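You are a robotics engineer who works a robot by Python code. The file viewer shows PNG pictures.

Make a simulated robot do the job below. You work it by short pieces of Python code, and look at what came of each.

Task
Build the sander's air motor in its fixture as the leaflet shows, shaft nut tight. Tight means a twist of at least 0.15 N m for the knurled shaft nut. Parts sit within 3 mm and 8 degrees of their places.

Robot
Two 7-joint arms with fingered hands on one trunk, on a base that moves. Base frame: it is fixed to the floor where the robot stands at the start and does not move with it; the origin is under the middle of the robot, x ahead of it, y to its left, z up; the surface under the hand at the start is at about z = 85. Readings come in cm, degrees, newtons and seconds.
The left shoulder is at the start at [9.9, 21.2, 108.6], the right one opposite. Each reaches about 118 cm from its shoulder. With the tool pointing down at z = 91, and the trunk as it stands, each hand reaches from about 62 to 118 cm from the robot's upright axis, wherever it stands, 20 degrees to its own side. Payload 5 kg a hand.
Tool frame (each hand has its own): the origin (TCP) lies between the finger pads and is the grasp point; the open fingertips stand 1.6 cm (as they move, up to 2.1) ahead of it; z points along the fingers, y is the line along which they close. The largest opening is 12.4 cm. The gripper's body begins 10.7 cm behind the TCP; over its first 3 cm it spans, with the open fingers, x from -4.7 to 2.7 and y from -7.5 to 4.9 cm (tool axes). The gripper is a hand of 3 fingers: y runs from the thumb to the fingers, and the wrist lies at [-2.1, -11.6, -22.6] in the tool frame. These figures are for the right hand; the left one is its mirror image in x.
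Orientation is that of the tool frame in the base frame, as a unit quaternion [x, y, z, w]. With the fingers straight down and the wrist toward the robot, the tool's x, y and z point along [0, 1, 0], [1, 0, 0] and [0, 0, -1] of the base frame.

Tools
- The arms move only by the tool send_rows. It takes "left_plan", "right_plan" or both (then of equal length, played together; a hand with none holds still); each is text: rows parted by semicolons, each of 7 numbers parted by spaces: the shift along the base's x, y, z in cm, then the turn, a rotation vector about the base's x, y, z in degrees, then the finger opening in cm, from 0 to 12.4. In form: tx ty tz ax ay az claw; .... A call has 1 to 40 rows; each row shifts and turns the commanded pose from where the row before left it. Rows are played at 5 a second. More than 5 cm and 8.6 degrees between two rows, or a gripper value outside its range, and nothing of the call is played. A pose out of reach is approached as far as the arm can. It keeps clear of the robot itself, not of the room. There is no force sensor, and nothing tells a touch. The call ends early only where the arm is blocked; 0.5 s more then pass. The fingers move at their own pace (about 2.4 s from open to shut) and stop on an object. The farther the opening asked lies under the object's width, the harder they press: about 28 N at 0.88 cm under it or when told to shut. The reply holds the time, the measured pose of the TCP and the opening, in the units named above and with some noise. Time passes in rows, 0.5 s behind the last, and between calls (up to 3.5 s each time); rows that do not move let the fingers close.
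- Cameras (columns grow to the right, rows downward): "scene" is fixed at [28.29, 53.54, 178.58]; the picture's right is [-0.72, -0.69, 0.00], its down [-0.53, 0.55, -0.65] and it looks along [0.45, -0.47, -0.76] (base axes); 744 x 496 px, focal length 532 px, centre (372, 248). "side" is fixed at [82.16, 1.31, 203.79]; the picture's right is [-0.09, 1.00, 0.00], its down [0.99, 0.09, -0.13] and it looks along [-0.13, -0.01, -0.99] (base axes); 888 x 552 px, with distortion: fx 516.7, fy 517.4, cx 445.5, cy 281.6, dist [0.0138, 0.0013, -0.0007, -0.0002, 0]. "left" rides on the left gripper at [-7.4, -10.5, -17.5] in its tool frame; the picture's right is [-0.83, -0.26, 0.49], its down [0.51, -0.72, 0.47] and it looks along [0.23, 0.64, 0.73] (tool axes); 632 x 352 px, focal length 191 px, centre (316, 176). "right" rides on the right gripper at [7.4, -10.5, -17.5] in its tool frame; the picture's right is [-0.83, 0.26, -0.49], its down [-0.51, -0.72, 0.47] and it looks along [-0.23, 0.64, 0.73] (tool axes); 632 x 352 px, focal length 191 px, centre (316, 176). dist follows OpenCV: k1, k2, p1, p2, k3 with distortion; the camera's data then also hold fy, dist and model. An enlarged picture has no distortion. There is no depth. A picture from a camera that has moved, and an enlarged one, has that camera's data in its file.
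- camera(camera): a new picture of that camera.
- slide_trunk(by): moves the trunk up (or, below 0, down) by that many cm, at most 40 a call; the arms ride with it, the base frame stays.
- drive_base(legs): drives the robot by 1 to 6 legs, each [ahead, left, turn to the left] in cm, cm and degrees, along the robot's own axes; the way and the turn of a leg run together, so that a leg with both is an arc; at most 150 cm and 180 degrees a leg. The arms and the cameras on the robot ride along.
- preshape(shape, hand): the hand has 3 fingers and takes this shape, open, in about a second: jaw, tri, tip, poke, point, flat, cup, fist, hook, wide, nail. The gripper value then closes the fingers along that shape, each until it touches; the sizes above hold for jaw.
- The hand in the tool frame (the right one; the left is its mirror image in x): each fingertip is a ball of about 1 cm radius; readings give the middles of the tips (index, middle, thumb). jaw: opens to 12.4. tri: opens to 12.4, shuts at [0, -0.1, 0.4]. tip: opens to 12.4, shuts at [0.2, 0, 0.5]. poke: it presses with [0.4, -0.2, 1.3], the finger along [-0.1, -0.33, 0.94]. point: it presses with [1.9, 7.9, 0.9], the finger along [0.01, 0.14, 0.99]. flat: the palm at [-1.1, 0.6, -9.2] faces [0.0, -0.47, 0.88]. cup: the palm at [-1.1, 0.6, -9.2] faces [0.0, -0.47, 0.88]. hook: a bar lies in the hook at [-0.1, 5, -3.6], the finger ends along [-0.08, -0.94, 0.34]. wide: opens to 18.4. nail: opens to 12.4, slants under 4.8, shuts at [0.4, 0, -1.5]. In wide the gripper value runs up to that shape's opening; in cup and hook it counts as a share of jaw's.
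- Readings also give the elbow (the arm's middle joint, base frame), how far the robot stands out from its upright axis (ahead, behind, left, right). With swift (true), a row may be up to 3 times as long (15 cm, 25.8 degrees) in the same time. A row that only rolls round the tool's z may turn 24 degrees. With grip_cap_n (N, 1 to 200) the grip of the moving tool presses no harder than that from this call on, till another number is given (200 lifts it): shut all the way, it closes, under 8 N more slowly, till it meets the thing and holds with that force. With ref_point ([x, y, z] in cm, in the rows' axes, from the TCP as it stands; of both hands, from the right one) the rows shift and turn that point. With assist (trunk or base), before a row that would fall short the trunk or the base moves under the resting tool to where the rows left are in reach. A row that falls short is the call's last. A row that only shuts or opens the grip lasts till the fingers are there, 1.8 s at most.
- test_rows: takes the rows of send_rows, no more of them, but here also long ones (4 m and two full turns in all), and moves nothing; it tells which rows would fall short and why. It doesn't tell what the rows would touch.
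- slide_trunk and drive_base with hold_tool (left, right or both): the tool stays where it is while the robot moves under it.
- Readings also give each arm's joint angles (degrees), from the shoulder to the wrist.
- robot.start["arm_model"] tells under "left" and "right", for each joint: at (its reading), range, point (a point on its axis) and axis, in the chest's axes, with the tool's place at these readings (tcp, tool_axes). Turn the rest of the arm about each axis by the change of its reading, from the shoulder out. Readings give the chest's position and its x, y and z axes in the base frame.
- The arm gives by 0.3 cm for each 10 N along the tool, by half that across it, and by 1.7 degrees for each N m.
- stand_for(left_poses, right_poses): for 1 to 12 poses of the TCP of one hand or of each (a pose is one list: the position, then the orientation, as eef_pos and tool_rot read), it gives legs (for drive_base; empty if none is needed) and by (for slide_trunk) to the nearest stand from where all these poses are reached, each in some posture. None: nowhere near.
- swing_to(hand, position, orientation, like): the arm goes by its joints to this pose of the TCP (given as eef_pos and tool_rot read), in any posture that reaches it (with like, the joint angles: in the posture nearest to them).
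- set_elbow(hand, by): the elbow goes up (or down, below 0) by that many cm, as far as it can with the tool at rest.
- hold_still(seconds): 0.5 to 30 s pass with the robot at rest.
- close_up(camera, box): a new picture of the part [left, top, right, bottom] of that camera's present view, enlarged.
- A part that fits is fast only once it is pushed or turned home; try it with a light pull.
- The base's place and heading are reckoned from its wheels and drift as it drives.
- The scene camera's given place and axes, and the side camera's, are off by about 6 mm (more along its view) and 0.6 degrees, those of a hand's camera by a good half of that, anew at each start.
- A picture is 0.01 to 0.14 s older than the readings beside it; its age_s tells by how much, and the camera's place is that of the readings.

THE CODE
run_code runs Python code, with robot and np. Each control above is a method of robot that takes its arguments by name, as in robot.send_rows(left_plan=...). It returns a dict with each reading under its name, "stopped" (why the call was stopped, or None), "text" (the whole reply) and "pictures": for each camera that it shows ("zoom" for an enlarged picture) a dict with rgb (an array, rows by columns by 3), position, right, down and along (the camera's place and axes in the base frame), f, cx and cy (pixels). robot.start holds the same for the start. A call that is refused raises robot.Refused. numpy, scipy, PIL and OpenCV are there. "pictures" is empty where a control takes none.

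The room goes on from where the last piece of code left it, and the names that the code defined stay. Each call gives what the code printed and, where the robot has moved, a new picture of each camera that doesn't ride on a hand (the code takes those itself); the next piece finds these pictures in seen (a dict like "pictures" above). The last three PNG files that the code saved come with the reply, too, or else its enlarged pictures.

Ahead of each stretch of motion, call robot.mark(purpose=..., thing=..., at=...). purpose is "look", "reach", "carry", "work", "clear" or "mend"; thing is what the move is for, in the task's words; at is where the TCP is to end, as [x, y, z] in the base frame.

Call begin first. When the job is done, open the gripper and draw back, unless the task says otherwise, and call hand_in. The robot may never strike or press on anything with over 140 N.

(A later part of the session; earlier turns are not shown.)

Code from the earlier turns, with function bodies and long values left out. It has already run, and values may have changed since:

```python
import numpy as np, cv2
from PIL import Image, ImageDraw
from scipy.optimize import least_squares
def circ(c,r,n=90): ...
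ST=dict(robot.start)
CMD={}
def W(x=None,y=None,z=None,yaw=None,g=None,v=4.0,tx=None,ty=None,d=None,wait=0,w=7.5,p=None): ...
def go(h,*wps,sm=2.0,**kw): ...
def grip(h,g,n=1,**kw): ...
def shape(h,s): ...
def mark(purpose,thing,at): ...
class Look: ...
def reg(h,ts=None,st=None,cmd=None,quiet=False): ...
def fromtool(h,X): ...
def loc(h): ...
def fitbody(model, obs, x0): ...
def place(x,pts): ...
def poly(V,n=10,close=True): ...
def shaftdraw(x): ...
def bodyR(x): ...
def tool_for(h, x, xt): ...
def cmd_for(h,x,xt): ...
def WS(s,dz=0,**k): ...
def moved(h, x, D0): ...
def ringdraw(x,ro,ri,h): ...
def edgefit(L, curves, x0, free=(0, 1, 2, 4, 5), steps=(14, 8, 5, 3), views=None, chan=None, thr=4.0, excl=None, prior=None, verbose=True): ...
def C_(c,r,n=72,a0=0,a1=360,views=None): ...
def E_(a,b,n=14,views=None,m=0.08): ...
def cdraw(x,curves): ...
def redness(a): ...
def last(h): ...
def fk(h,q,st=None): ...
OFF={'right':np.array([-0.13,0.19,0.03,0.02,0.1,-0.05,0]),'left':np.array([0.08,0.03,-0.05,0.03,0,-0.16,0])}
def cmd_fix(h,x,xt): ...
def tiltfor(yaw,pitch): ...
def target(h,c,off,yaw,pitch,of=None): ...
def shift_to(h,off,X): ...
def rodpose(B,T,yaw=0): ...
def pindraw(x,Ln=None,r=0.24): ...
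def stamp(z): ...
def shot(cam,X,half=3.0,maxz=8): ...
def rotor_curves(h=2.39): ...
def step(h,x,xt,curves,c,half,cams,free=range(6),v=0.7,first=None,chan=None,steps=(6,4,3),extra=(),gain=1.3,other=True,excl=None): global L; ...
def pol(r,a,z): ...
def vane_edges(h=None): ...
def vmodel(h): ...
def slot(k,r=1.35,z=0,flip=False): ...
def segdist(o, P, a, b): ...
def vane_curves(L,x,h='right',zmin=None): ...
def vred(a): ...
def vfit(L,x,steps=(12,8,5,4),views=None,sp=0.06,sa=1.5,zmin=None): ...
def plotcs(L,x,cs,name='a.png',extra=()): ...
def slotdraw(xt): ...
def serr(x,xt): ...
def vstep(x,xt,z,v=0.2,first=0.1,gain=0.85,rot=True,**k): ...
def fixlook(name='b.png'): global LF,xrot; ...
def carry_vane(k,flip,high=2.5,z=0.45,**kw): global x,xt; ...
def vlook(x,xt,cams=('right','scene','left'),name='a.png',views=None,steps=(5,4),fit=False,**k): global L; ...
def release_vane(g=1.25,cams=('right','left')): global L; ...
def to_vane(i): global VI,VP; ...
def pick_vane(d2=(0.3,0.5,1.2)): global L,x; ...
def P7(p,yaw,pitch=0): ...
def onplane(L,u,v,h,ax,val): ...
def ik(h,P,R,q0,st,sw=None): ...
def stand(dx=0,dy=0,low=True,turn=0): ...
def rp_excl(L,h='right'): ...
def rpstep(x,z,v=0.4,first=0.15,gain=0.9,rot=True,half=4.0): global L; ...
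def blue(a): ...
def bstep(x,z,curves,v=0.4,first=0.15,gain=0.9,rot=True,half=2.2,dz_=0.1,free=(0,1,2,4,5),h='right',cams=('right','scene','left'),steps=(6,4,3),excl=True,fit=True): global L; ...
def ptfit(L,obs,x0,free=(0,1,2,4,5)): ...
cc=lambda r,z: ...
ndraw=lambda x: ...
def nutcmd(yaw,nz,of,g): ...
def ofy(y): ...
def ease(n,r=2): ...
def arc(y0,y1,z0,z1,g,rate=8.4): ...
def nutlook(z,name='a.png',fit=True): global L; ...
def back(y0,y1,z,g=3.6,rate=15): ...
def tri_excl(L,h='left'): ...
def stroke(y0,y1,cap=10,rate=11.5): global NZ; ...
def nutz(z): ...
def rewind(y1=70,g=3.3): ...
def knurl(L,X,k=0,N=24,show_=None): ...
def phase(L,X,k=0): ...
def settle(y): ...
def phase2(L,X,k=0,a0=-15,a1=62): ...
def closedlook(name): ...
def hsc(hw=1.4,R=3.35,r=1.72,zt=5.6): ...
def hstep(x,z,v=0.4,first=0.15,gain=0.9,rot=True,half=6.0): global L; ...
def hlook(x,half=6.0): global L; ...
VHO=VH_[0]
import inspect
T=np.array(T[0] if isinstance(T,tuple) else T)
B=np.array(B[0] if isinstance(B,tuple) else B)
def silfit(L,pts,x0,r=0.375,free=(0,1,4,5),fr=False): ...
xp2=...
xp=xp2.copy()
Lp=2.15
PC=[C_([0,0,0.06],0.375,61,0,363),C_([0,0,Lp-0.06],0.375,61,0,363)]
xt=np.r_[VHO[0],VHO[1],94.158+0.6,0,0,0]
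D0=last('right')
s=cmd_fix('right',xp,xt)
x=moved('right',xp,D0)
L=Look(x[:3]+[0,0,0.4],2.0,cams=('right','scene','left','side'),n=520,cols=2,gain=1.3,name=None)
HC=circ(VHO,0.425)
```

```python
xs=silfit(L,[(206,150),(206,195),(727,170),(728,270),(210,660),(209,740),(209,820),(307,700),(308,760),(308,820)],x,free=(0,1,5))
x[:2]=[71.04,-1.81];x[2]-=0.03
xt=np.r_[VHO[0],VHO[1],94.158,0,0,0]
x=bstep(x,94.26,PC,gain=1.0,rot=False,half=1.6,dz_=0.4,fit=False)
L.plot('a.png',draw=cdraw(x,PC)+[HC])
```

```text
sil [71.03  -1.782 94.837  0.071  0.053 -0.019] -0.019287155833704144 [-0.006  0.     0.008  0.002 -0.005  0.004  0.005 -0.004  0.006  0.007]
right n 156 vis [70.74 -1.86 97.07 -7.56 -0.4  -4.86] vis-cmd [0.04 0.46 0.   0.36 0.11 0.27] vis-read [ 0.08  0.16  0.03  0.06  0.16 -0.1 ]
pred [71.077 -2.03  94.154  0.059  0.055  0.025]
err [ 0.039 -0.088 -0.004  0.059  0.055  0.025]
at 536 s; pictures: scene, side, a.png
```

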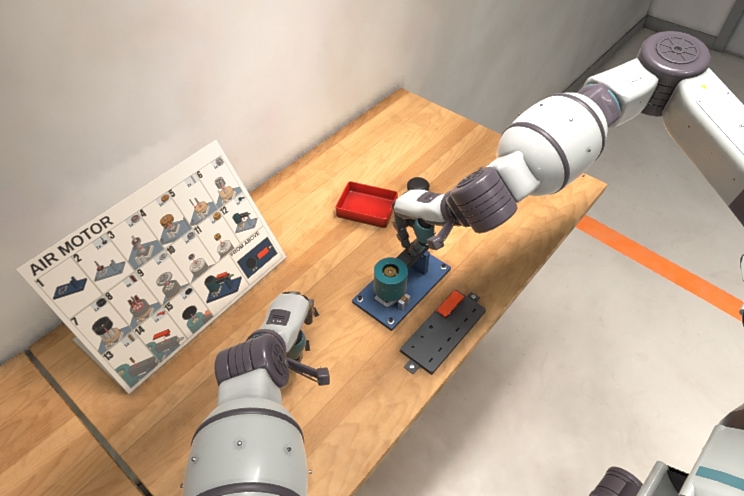

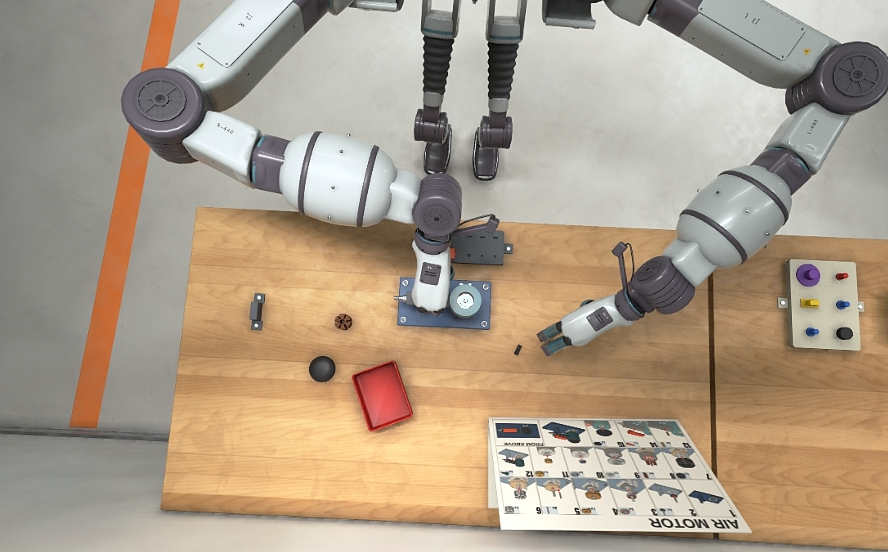

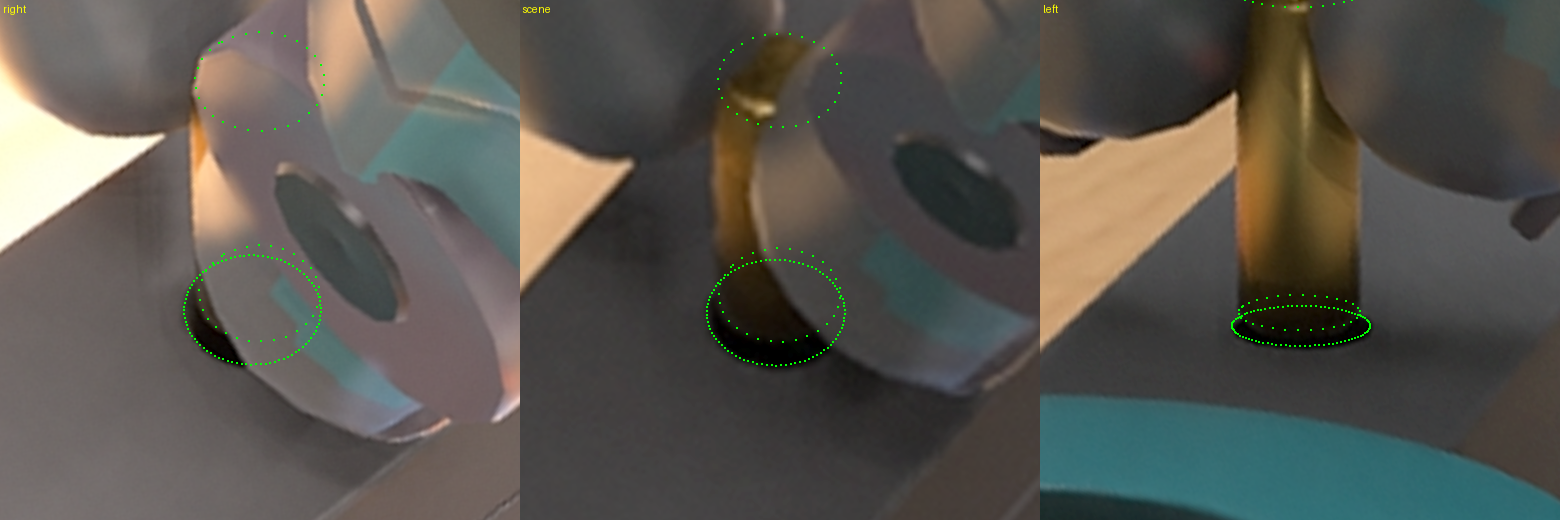

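```python
D0=last('right');xb=x.copy()
c=CMD['right']
go('right',W(x=c[0]-0.025,y=c[1]+0.05,z=c[2]-0.05,v=0.1),W(z=c[2]-0.55,v=0.2),quiet=True)
loc('right');reg('left',quiet=True);x=moved('right',xb,D0);print(x.round(3))
L=Look([VHO[0],VHO[1],94.8],1.8,cams=('right','scene','left'),n=520,cols=3,gain=1.3,name=None)
L.plot('a.png',draw=cdraw(x,PC)+[HC])
```

```text
right n 160 vis [70.63 -1.87 96.57 -7.57 -0.4  -4.9 ] vis-cmd [-0.04  0.4   0.06  0.35  0.11  0.23] vis-read [0.03 0.14 0.02 0.06 0.17 0.02]
[70.973 -2.039 93.658  0.053  0.053 -0.019]
at 538 s; pictures: scene, side, a.png
```

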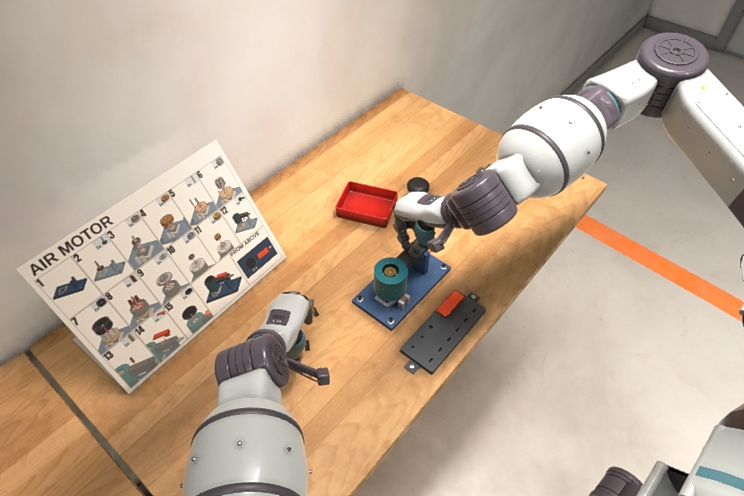

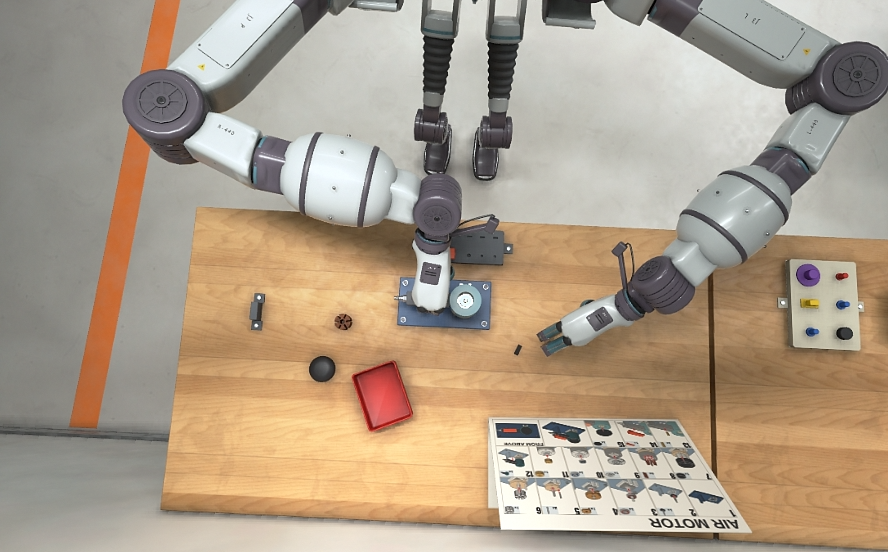

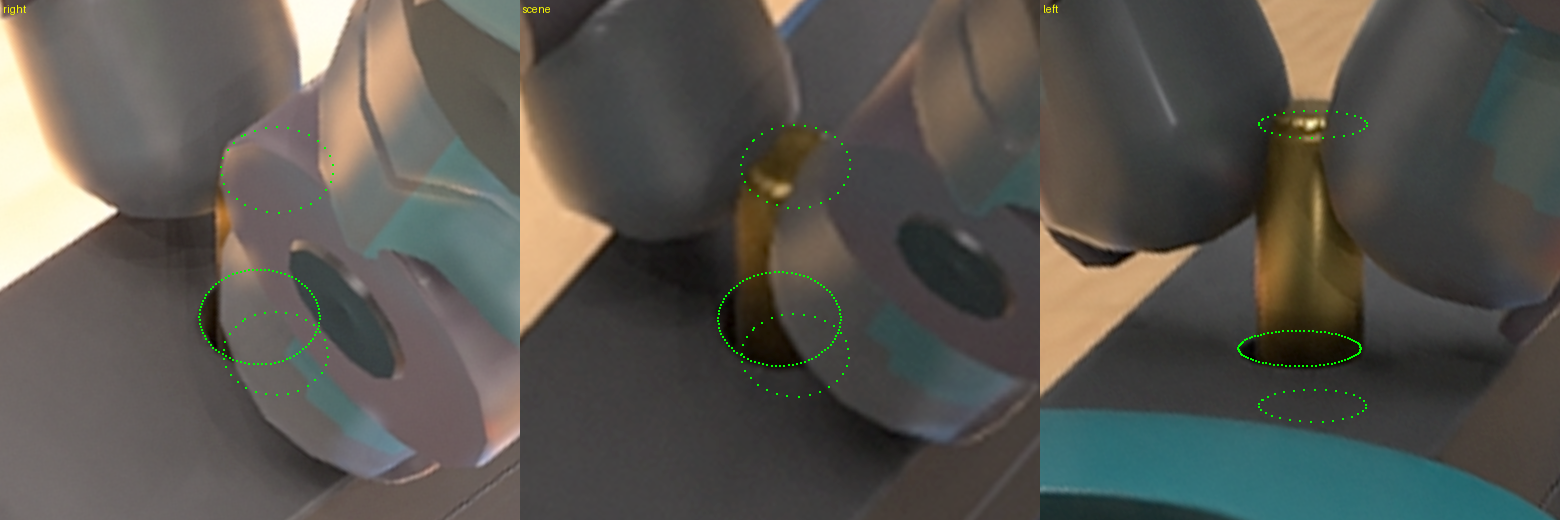

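```python
c=CMD['right'].copy()
mark('clear','valve pin',[c[0],c[1],c[2]+2.5])
go('right',W(x=c[0]+0.04,y=c[1]+0.05,g=1.9,v=0.1,wait=2),W(z=c[2]+0.6,g=2.4,v=0.4),W(z=c[2]+2.5,g=3.2,v=1.2),quiet=True)
loc('right');reg('left',quiet=True)
L=Look([VHO[0],VHO[1],94.5],1.8,cams=('right','scene','left'),n=520,cols=3,gain=1.3,name=None)
L.plot('a.png',draw=[HC])
```

```text
right n 161 vis [70.83 -1.78 99.   -7.59 -0.41 -4.89] vis-cmd [ 0.11  0.44 -0.01  0.33  0.1   0.24] vis-read [0.14 0.13 0.09 0.04 0.16 0.02]
at 541 s; pictures: scene, side, a.png
```

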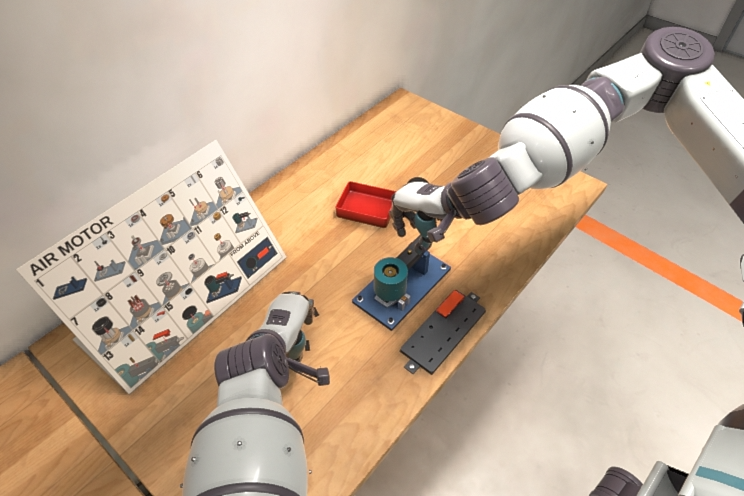

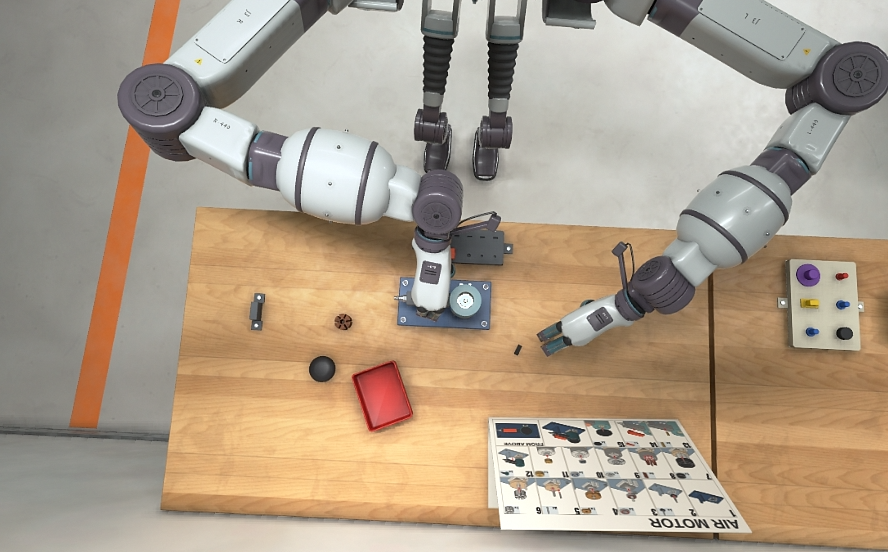

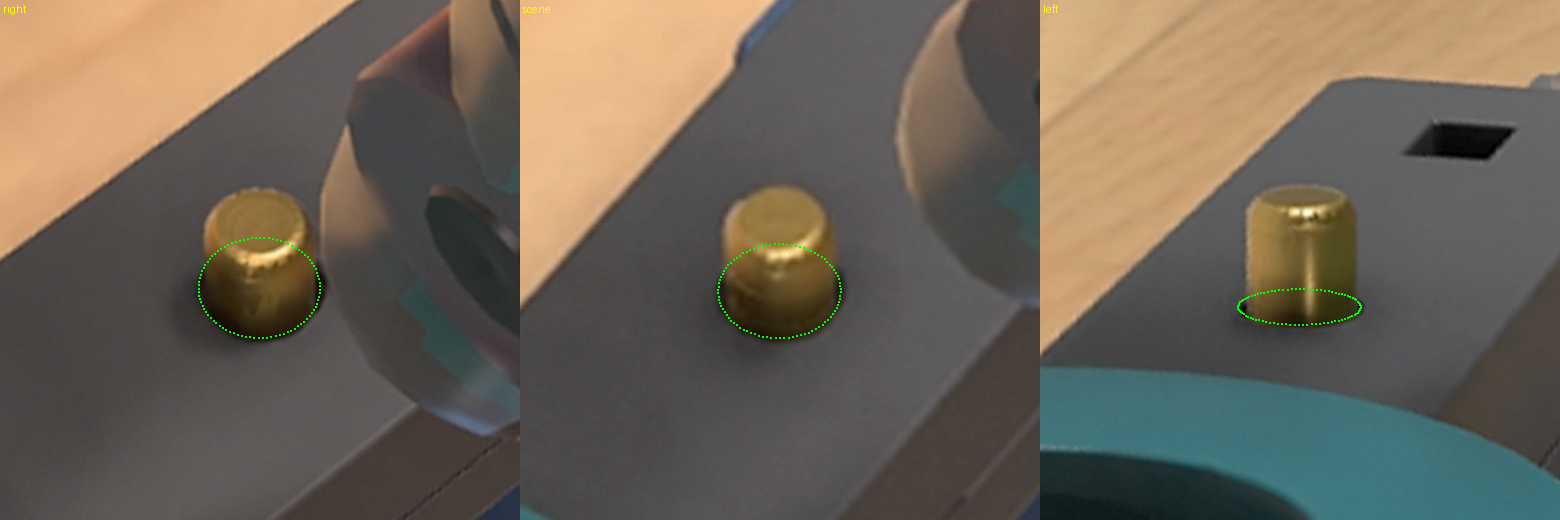

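```python
print(L.tri((260,220),(783,218),(1303,194)))
r=robot.close_up(camera='scene',box=[100,290,230,400]);Image.fromarray(r['pictures']['zoom']['rgb']).save('b.png')
r=robot.close_up(camera='side',box=[560,412,700,452]);im=Image.fromarray(r['pictures']['zoom']['rgb']).rotate(180);im=im.resize((im.width*3//2,im.height*3//2*2),Image.LANCZOS);im.save('c.png')
L=Look([59.65,-2.2,86.5],4.5,cams=('right','scene','left','side'),n=560,cols=2,gain=1.3,name='a.png')
```

```text
(array([71.016, -1.94 , 94.976]), array([0.016, 0.011, 0.004]))
at 541 s; pictures: b.png, c.png, a.png
```

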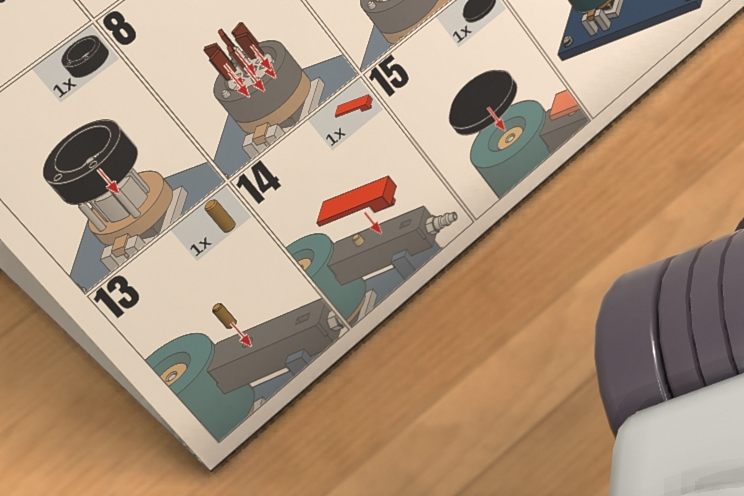

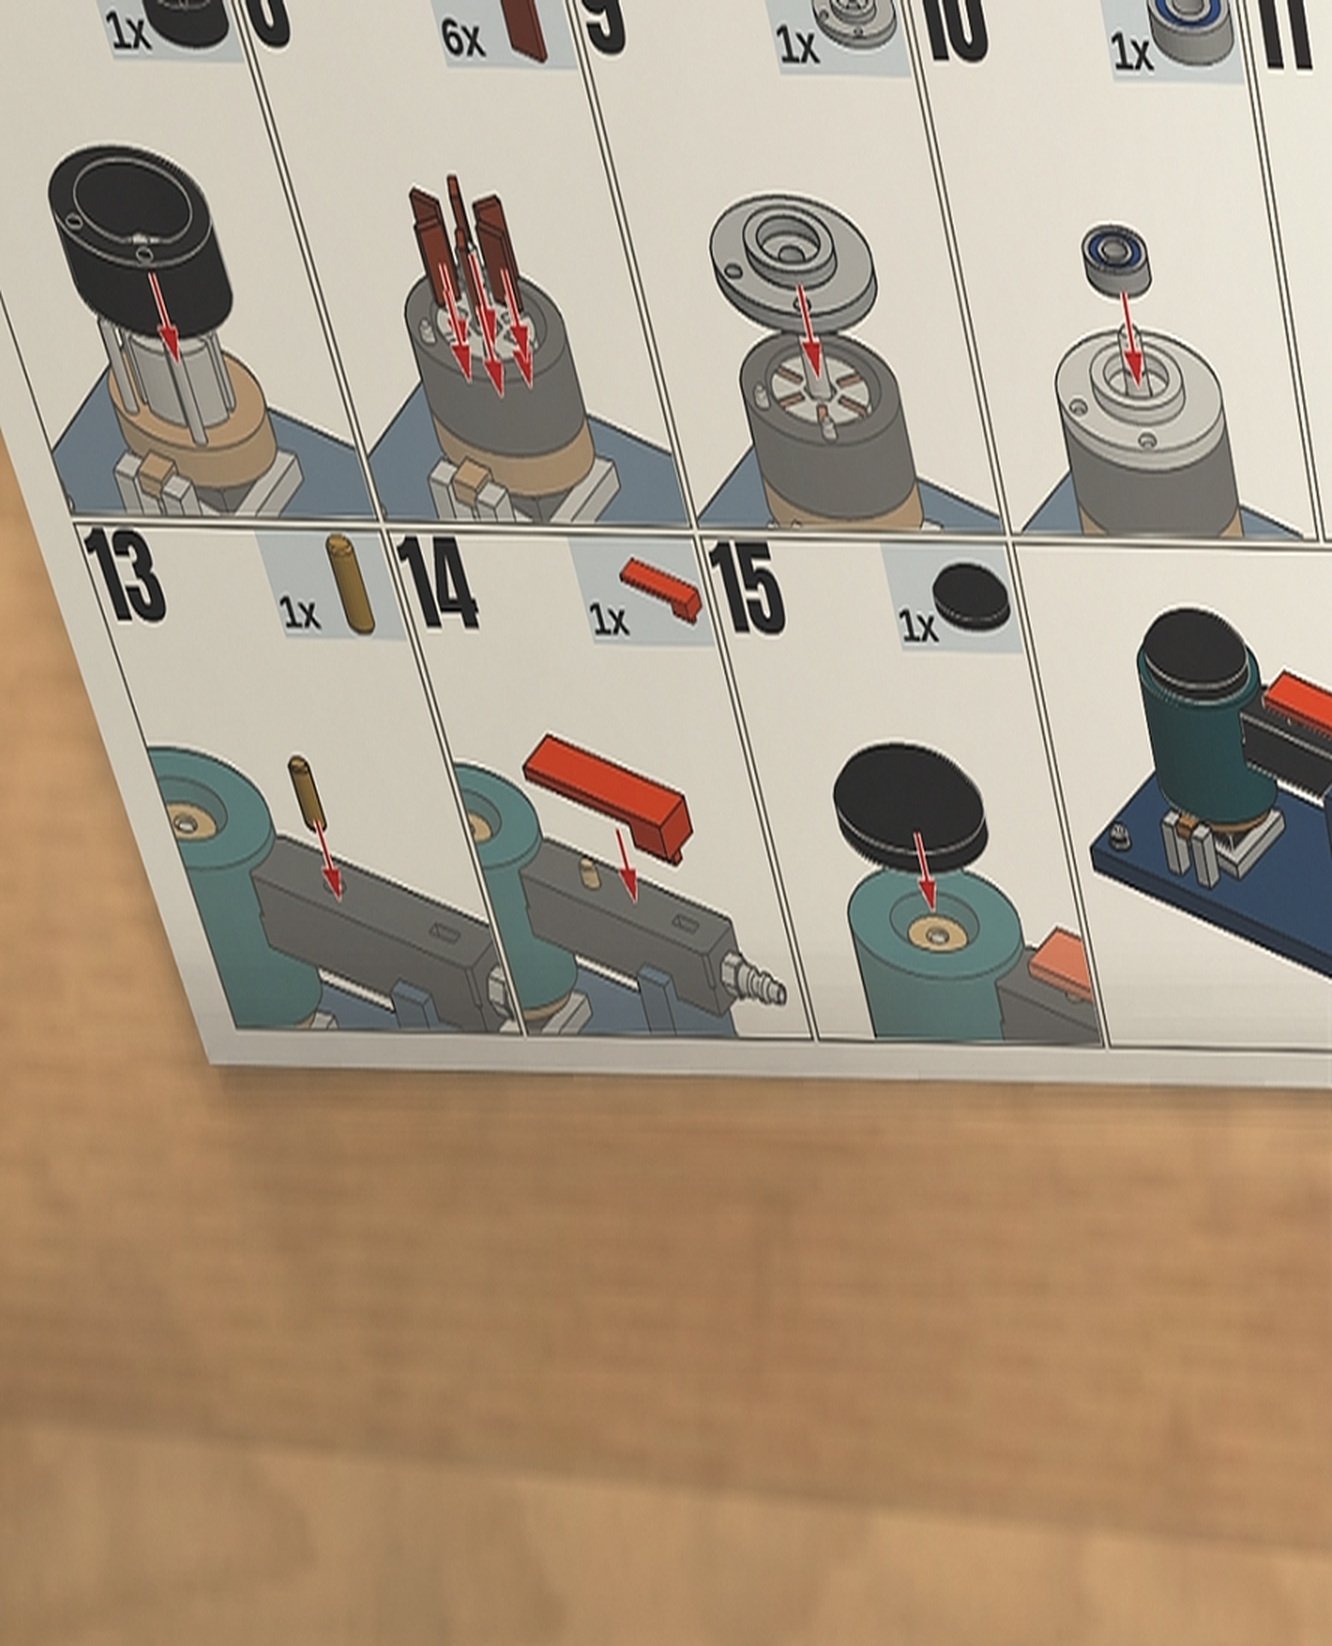

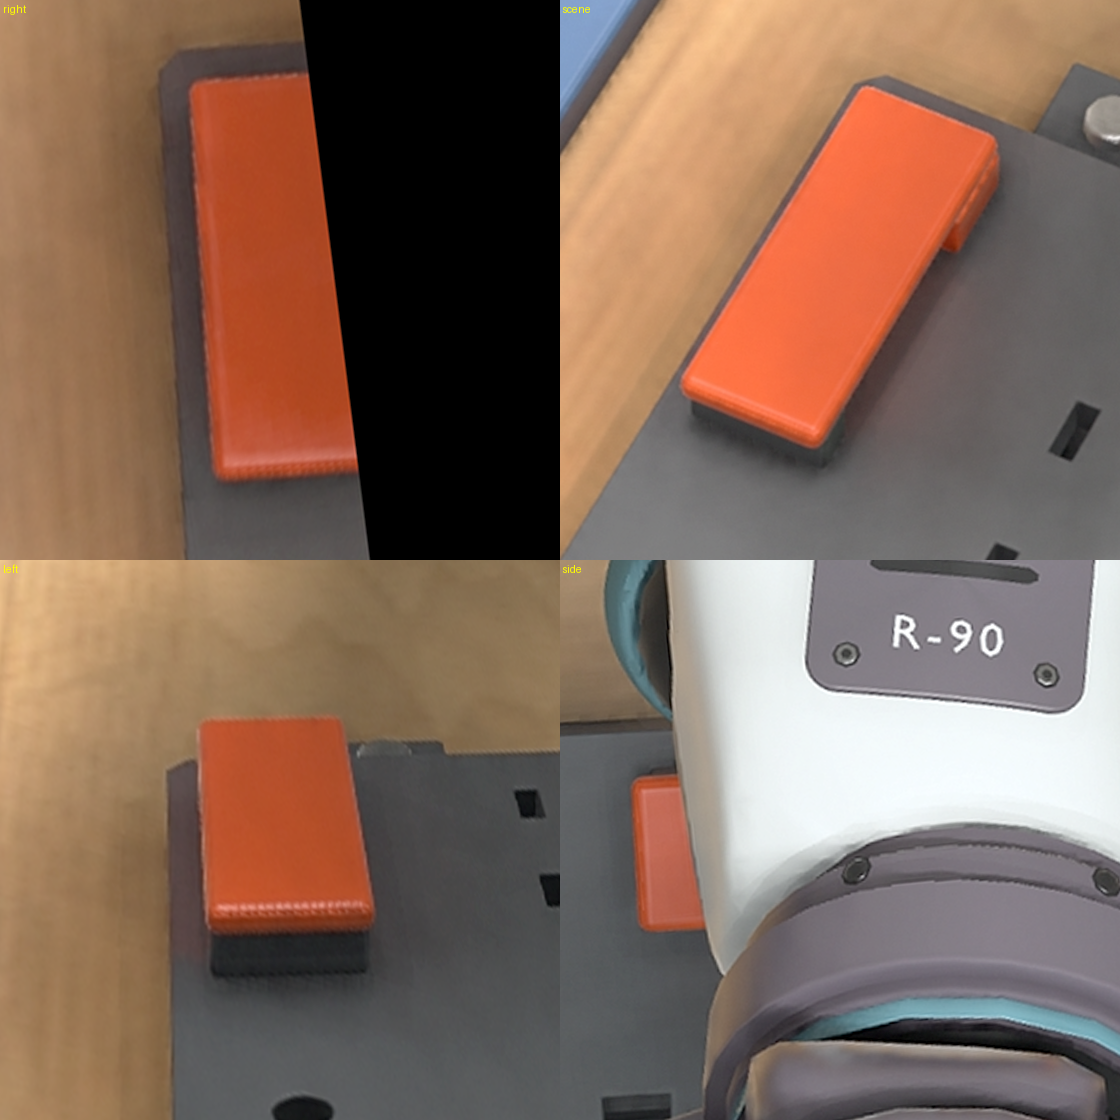

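```python
import cv2
print([a for a in dir(L) if not a.startswith('__')]);print(type(L.V[0]),L.V[0].keys() if hasattr(L.V[0],'keys') else '')
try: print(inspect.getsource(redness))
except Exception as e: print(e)
print(ST['right'].keys() if hasattr(ST['right'],'keys') else ST['right'])
```

```text
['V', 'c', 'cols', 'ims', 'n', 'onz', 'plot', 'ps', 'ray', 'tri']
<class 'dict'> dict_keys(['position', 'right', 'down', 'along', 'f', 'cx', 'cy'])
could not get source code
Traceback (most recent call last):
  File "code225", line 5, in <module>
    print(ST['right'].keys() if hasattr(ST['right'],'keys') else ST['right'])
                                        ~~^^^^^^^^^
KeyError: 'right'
at 541 s; pictures: none, as the robot has not moved
```

```python
print(list(ST.keys()), type(L.ims[0]), np.array(L.ims[0]).shape)
def orange(im):
    a=np.array(im).astype(float);R,G,B=a[...,0],a[...,1],a[...,2]
    return (R-1.25*G)/(R+20)
def contour_rays(L,k,score,thr,step=5,big=300):
    sc=cv2.GaussianBlur(score(L.ims[k]),(0,0),1.0);m=(sc>thr).astype(np.uint8)
    m=cv2.morphologyEx(m,cv2.MORPH_CLOSE,np.ones((7,7),np.uint8))
    cs,_=cv2.findContours(m,cv2.RETR_EXTERNAL,cv2.CHAIN_APPROX_NONE)
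    P=[c[::step,0] for c in cs if cv2.contourArea(c)>big]
    if not P: return np.zeros((0,2))
    P=np.concatenate(P).astype(float);P=P[(P>3).all(1)&(P<L.n-4).all(1)]
    return P+[(k%L.cols)*L.n,(k//L.cols)*L.n]
def sdbox(P,c,h,r):
    q=np.abs(P-c)-(np.array(h)-r);return np.linalg.norm(np.maximum(q,0),axis=-1)+np.minimum(q.max(-1),0)-r
LM=dict(w=2.45,l=6.65,H=1.25,t=0.45,b=1.65,r=0.15,y0=0.82)
def lev_sd(P,m):
    # origin: under the thick end, on its sole, y toward the thin end
    a=sdbox(P,[0,m['l']/2-m['y0'],m['H']-m['t']/2],[m['w']/2,m['l']/2,m['t']/2],m['r'])
    b=sdbox(P,[0,m['b']/2-m['y0'],m['H']/2],[m['w']/2,m['b']/2,m['H']/2],m['r'])
    return np.minimum(a,b)
def sdfit(L,pts,x0,sd,m,free=(0,1,2,3,4,5),mf=(),fs=0.02,cen=(0,2.5,0.8),span=4.5,loss='cauchy',vb=True):
    x=np.array(x0,float);free=list(free);m=dict(m)
    R_=[L.ray(u,v) for u,v in pts];p=np.array([a for a,b in R_]);d=np.array([b for a,b in R_])
    c=place(x,np.array([cen],float))[0];t0=((c-p)*d).sum(1);T=np.linspace(-span,span,181)
    def f(y):
        xx=x.copy();xx[free]=y[:len(free)];mm=dict(m);mm.update(zip(mf,y[len(free):]));Rb=bodyR(xx)
        pb=(p+d*t0[:,None]-xx[:3])@Rb;db=d@Rb
        s=sd(pb[:,None]+T[None,:,None]*db[:,None],mm);tb=T[s.argmin(1)]
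        T2=tb[:,None]+np.linspace(-.05,.05,11)[None]
        return sd(pb[:,None]+T2[...,None]*db[:,None],mm).min(1)
    y=np.r_[x[free],[m[k] for k in mf]]
    for s_ in (fs*5,fs):
        s=least_squares(f,y,loss=loss,f_scale=s_,x_scale=[.1 if i<3 else 3 for i in free]+[.1]*len(mf),diff_step=None);y=s.x
    x[free]=y[:len(free)];m.update(zip(mf,y[len(free):]))
    if vb: print('fit',x.round(3),{k:round(m[k],3) for k in mf},'n',len(pts),'inl',(abs(s.fun)<2*fs).mean().round(2),'med',np.median(abs(s.fun)).round(3))
    return x,m,s.fun
def showfit(L,pts,res,name='a.png',tol=0.04,draw=()):
    L.plot(name,draw=draw);im=np.array(Image.open(name).convert('RGB'))
    for (u,v),r in zip(pts,res): cv2.circle(im,(int(u),int(v)),1,(0,255,0) if abs(r)<tol else ((255,0,255) if r<0 else (0,0,255)),-1)
    Image.fromarray(im).save(name)
for k,q in enumerate([(260,280),(260,280),(280,260),(100,300)]):
    o=orange(L.ims[k]);print(k,o[q[1],q[0]].round(2),np.percentile(o,[5,25,50,75,95]).round(2))
pts=np.concatenate([contour_rays(L,k,orange,0.22) for k in range(4)])
xL,LM,res=sdfit(L,pts,[59.76,-4.7,85.73,2.7,0,0],lev_sd,LM,free=(0,1,3),mf=('w','l','H','t','b'))
showfit(L,pts,res)
```

```text
['stopped', 'text', 't', 'left_eef_pos', 'left_tool_rot', 'left_gripper_width', 'left_shape', 'left_fingertips', 'left_joint angles', 'left_elbow', 'right_eef_pos', 'right_tool_rot', 'right_gripper_width', 'right_shape', 'right_fingertips', 'right_joint angles', 'right_elbow', 'trunk travel left (down, up)', 'robot x, y, heading', 'stands out', 'chest position', 'chest axes', 'pictures', 'arm_model', "right joints allow a turn about the tool's z of", "left joints allow a turn about the tool's z of", 'stopped in row 8 (left hand)', 'stopped in row 6 (right hand)', 'stopped in row 2 (right hand)'] <class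 'numpy.ndarray'> (560, 560, 3)
0 0.44 [-0.08  0.    0.03  0.06  0.44]
1 0.4 [-0.21 -0.18  0.02  0.06  0.41]
2 0.42 [-0.23 -0.2  -0.02  0.02  0.41]
3 0.29 [-0.26 -0.25 -0.18 -0.15 -0.04]
fit [59.732 -5.001 85.73   2.952  0.     0.   ] {'w': np.float64(3.327), 'l': np.float64(7.462), 'H': np.float64(1.246), 't': np.float64(0.004), 'b': np.float64(0.003)} n 611 inl 1.0 med 0.001
at 541 s; pictures: a.png
```

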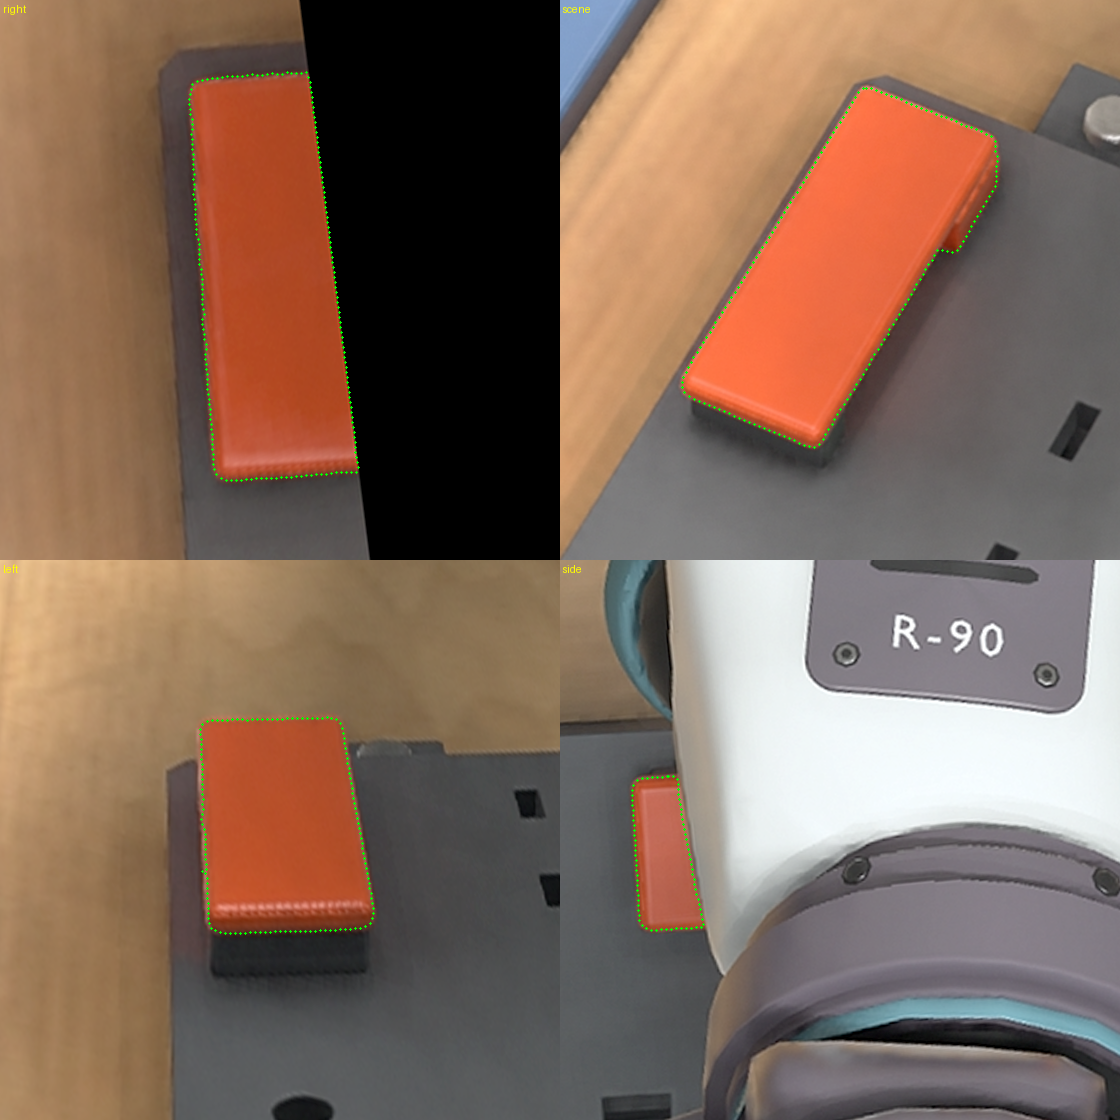

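```python
def sdres(L,pts,x,sd,m,cen=(0,2.5,0.8),span=4.5):
    R_=[L.ray(u,v) for u,v in pts];p=np.array([a for a,b in R_]);d=np.array([b for a,b in R_])
    c=place(x,np.array([cen],float))[0];t0=((c-p)*d).sum(1);T=np.linspace(-span,span,361);Rb=bodyR(x)
    pb=(p+d*t0[:,None]-x[:3])@Rb;db=d@Rb
    return sd(pb[:,None]+T[None,:,None]*db[:,None],m).min(1)
LM=dict(w=2.45,l=6.65,H=1.25,t=0.45,b=1.65,r=0.15,y0=0.82)
x0=np.array([59.76,-4.7,85.73,2.7,0,0])
r0=sdres(L,pts,x0,lev_sd,LM);k_=(r0>-0.12)&~((pts[:,0]>300)&(pts[:,0]<400)&(pts[:,1]<560))&~((pts[:,0]>672)&(pts[:,1]>560))
xL,LM,res=sdfit(L,pts[k_],x0,lev_sd,LM,free=(0,1,3),mf=('w','l','H','t','b','r'))
showfit(L,pts[k_],res,tol=0.025)
print(ST['right_fingertips'])
```

```text
fit [59.781 -4.747 85.73   2.856  0.     0.   ] {'w': np.float64(2.491), 'l': np.float64(6.656), 'H': np.float64(1.383), 't': np.float64(0.461), 'b': np.float64(1.721), 'r': np.float64(0.208)} n 435 inl 0.93 med 0.01
[[0.15, 2.58, 0.52], [-1.27, -0.41, -5.59], [0.02, -2.64, 0.34]]
at 541 s; pictures: a.png
```

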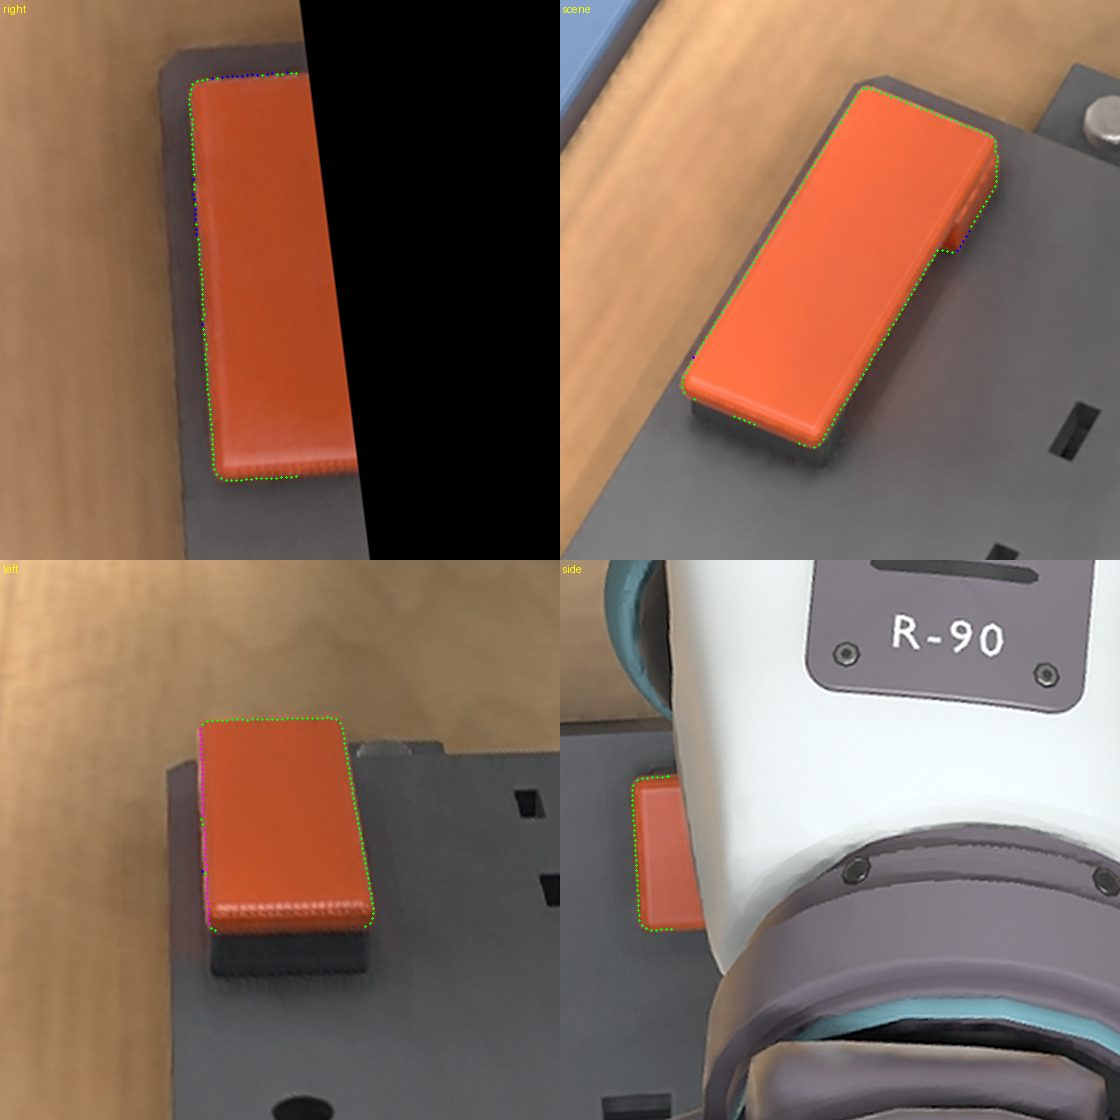

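```python
r0=sdres(L,pts,xL,lev_sd,LM);k_=(r0>-0.12)&~((pts[:,0]>300)&(pts[:,0]<400)&(pts[:,1]<560))&~((pts[:,0]>672)&(pts[:,1]>560))
LM['y0']=0.86
xL,LM,res=sdfit(L,pts[k_],xL,lev_sd,LM,free=(0,1,3),mf=('w','l','H','t','b','r'))
xL0=xL.copy()
TC=np.array([0.03,0.1,0.95])
OFF['right'][:6]=[-0.1,0.46,0.05,0.25,0.05,0.2]
cg=place(xL,np.array([[0,0.8,0]]))[0];cg[2]=86.95
s=target('right',cg,TC,xL[3],0.0);print(cg,s)
mark('reach','lever',s[:3])
shape('right','tri')
s[6]=4.6
go('right',W(x=CMD['right'][0]-5,y=CMD['right'][1]-1,z=CMD['right'][2]-0.5,yaw=-3,g=6.0,v=3),W(x=s[0]+0.3,y=s[1],z=s[2]+6,yaw=s[3],tx=s[4],ty=s[5],g=4.6,v=3),WS(s,1.6,v=1.5),quiet=True)
loc('right');reg('left',quiet=True);print(ST['right_fingertips'],ST['right_gripper_width'])
tips=[fromtool('right',t) for t in ST['right_fingertips']];print(np.round(tips,2))
print([((t-xL[:3])@bodyR(xL)).round(2) for t in tips])
L=Look(cg+[0,0,0.5],4.5,cams=('right','scene','left'),n=520,cols=3,gain=1.3,name='a.png')
```

```text
fit [59.78  -4.712 85.73   2.861  0.     0.   ] {'w': np.float64(2.493), 'l': np.float64(6.66), 'H': np.float64(1.387), 't': np.float64(0.476), 'b': np.float64(1.732), 'r': np.float64(0.22)} n 481 inl 0.94 med 0.009
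[59.74  -3.913 86.95 ] [59.741 -4.408 87.85   2.611 -0.05  -0.2    3.2  ]
right t 541.9 meas [70.69 -1.94 98.91 -7.63 -0.56 -4.75 11.38] err [-0.03  0.28 -0.11  0.29 -0.05  0.38] tips [[1.25, 6.96, 0.42], [-1.34, 6.72, 0.44], [0.05, -7.04, 0.23]]
right n 113 vis [59.72 -4.05 89.43  2.85 -0.14  0.05] vis-cmd [-0.02  0.36 -0.02  0.23 -0.09  0.25] vis-read [ 0.15  0.05  0.03  0.09  0.03 -0.11]
[[1.23, 3.22, 0.52], [-1.24, 3.32, 0.56], [-0.03, -3.38, 0.35]] 4.66
[[62.87 -2.66 88.9 ]
 [63.09 -5.12 88.87]
 [56.34 -4.25 89.08]]
[array([3.19, 1.89, 3.17]), array([ 3.29, -0.58,  3.14]), array([-3.41,  0.64,  3.35])]
at 545 s; pictures: scene, side, a.png
```

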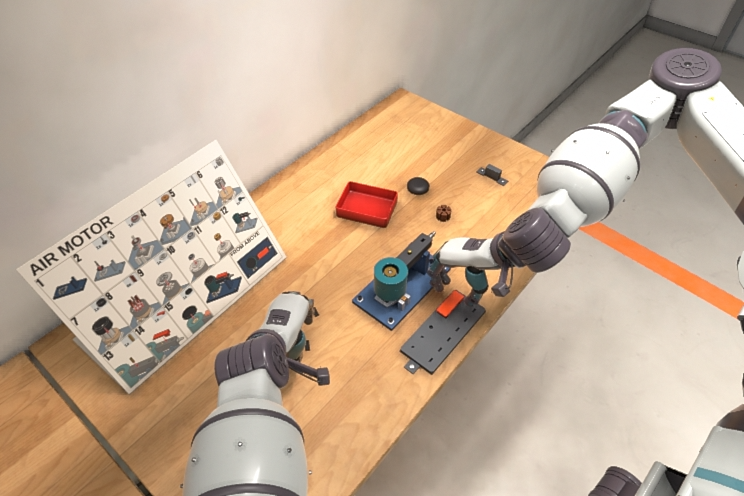

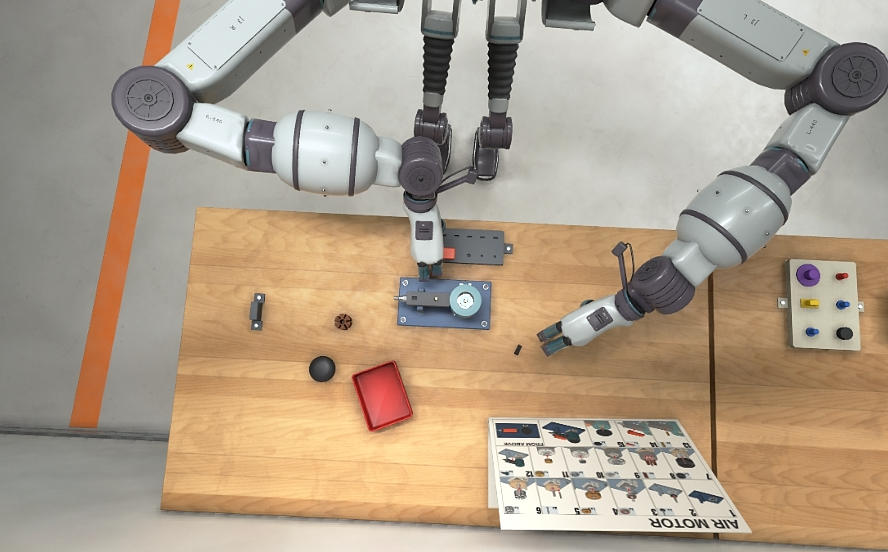

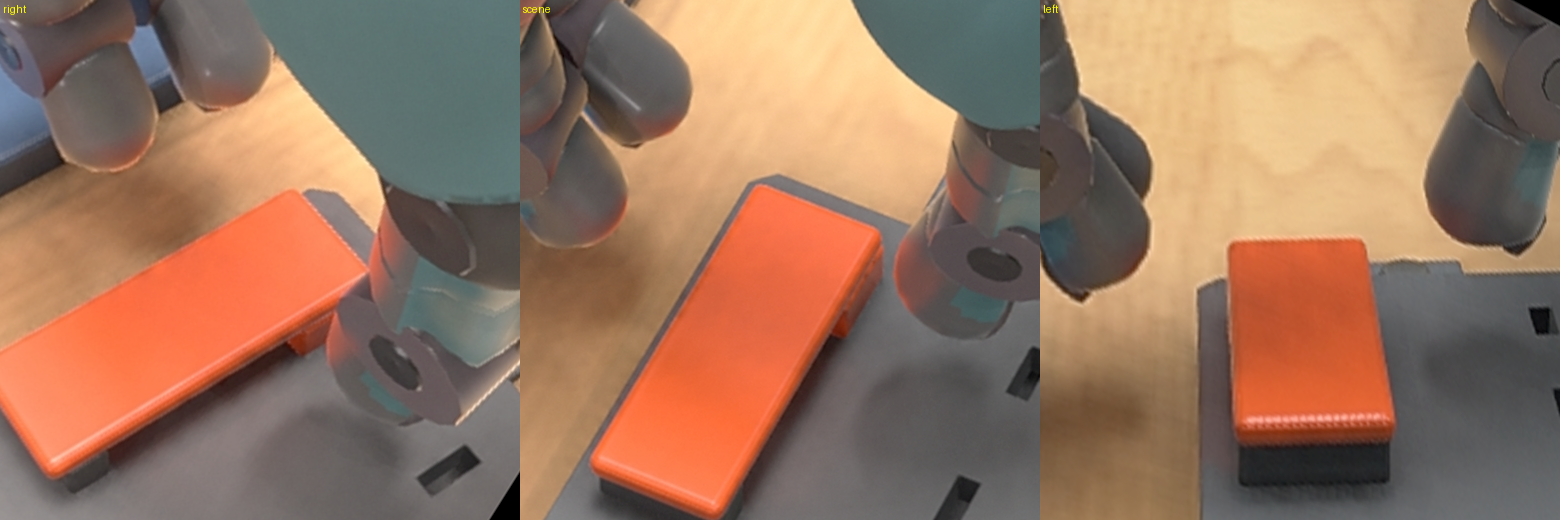

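```python
cg=place(xL,np.array([[0,0.95,0]]))[0];cg[2]=86.96
d=shift_to('right',TC,cg);print(d)
c=CMD['right'].copy()
go('right',W(x=c[0]+d[0],y=c[1]+d[1],z=c[2]+d[2]+0.6,g=4.0,v=0.8),W(z=c[2]+d[2],g=3.6,v=0.4),quiet=True)
grip('right',0,n=5,grip_cap_n=8)
loc('right');reg('left',quiet=True);print(ST['right_fingertips'],ST['right_gripper_width'])
L=Look(place(xL,np.array([[0,2.2,1.0]]))[0],4.5,cams=('right','scene','left'),n=520,cols=3,gain=1.3,name=None)
def levfit(L,x,free=(0,1,2,3,4,5),cut=-0.1,thr=0.22,name='a.png',draw=(),views=None):
    pts=np.concatenate([contour_rays(L,k,orange,thr) for k in (views or range(len(L.ims)))])
    for it in range(2):
        r0=sdres(L,pts,x,lev_sd,LM);k_=(r0>(cut if it else cut*1.6))&(r0<0.35)
        x,_,res=sdfit(L,pts[k_],x,lev_sd,LM,free=free,vb=it==1)
    showfit(L,pts[k_],res,tol=0.03,name=name,draw=draw);return x
xL=levfit(L,xL)
```

```text
[-0.082  0.252 -1.521]
right t 548.7 meas [59.66 -3.86 87.83  2.75 -0.17  0.16  2.25] err [ 0.    0.3  -0.1   0.14 -0.12  0.36] tips [[1.27, 1.96, 0.54], [-1.23, 2.0, 0.41], [0.16, -2.22, 0.26]]
right n 93 vis [59.62 -3.82 87.88  2.86 -0.12  0.06] vis-cmd [-0.04  0.34 -0.05  0.25 -0.07  0.26] vis-read [-0.04  0.04  0.05  0.1   0.04 -0.1 ]
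[[1.27, 1.96, 0.54], [-1.23, 2.0, 0.41], [0.16, -2.22, 0.26]] 2.25
fit [59.884 -4.686 85.754  3.289  0.05  -0.294] {} n 447 inl 0.61 med 0.023
at 549 s; pictures: scene, side, a.png
```

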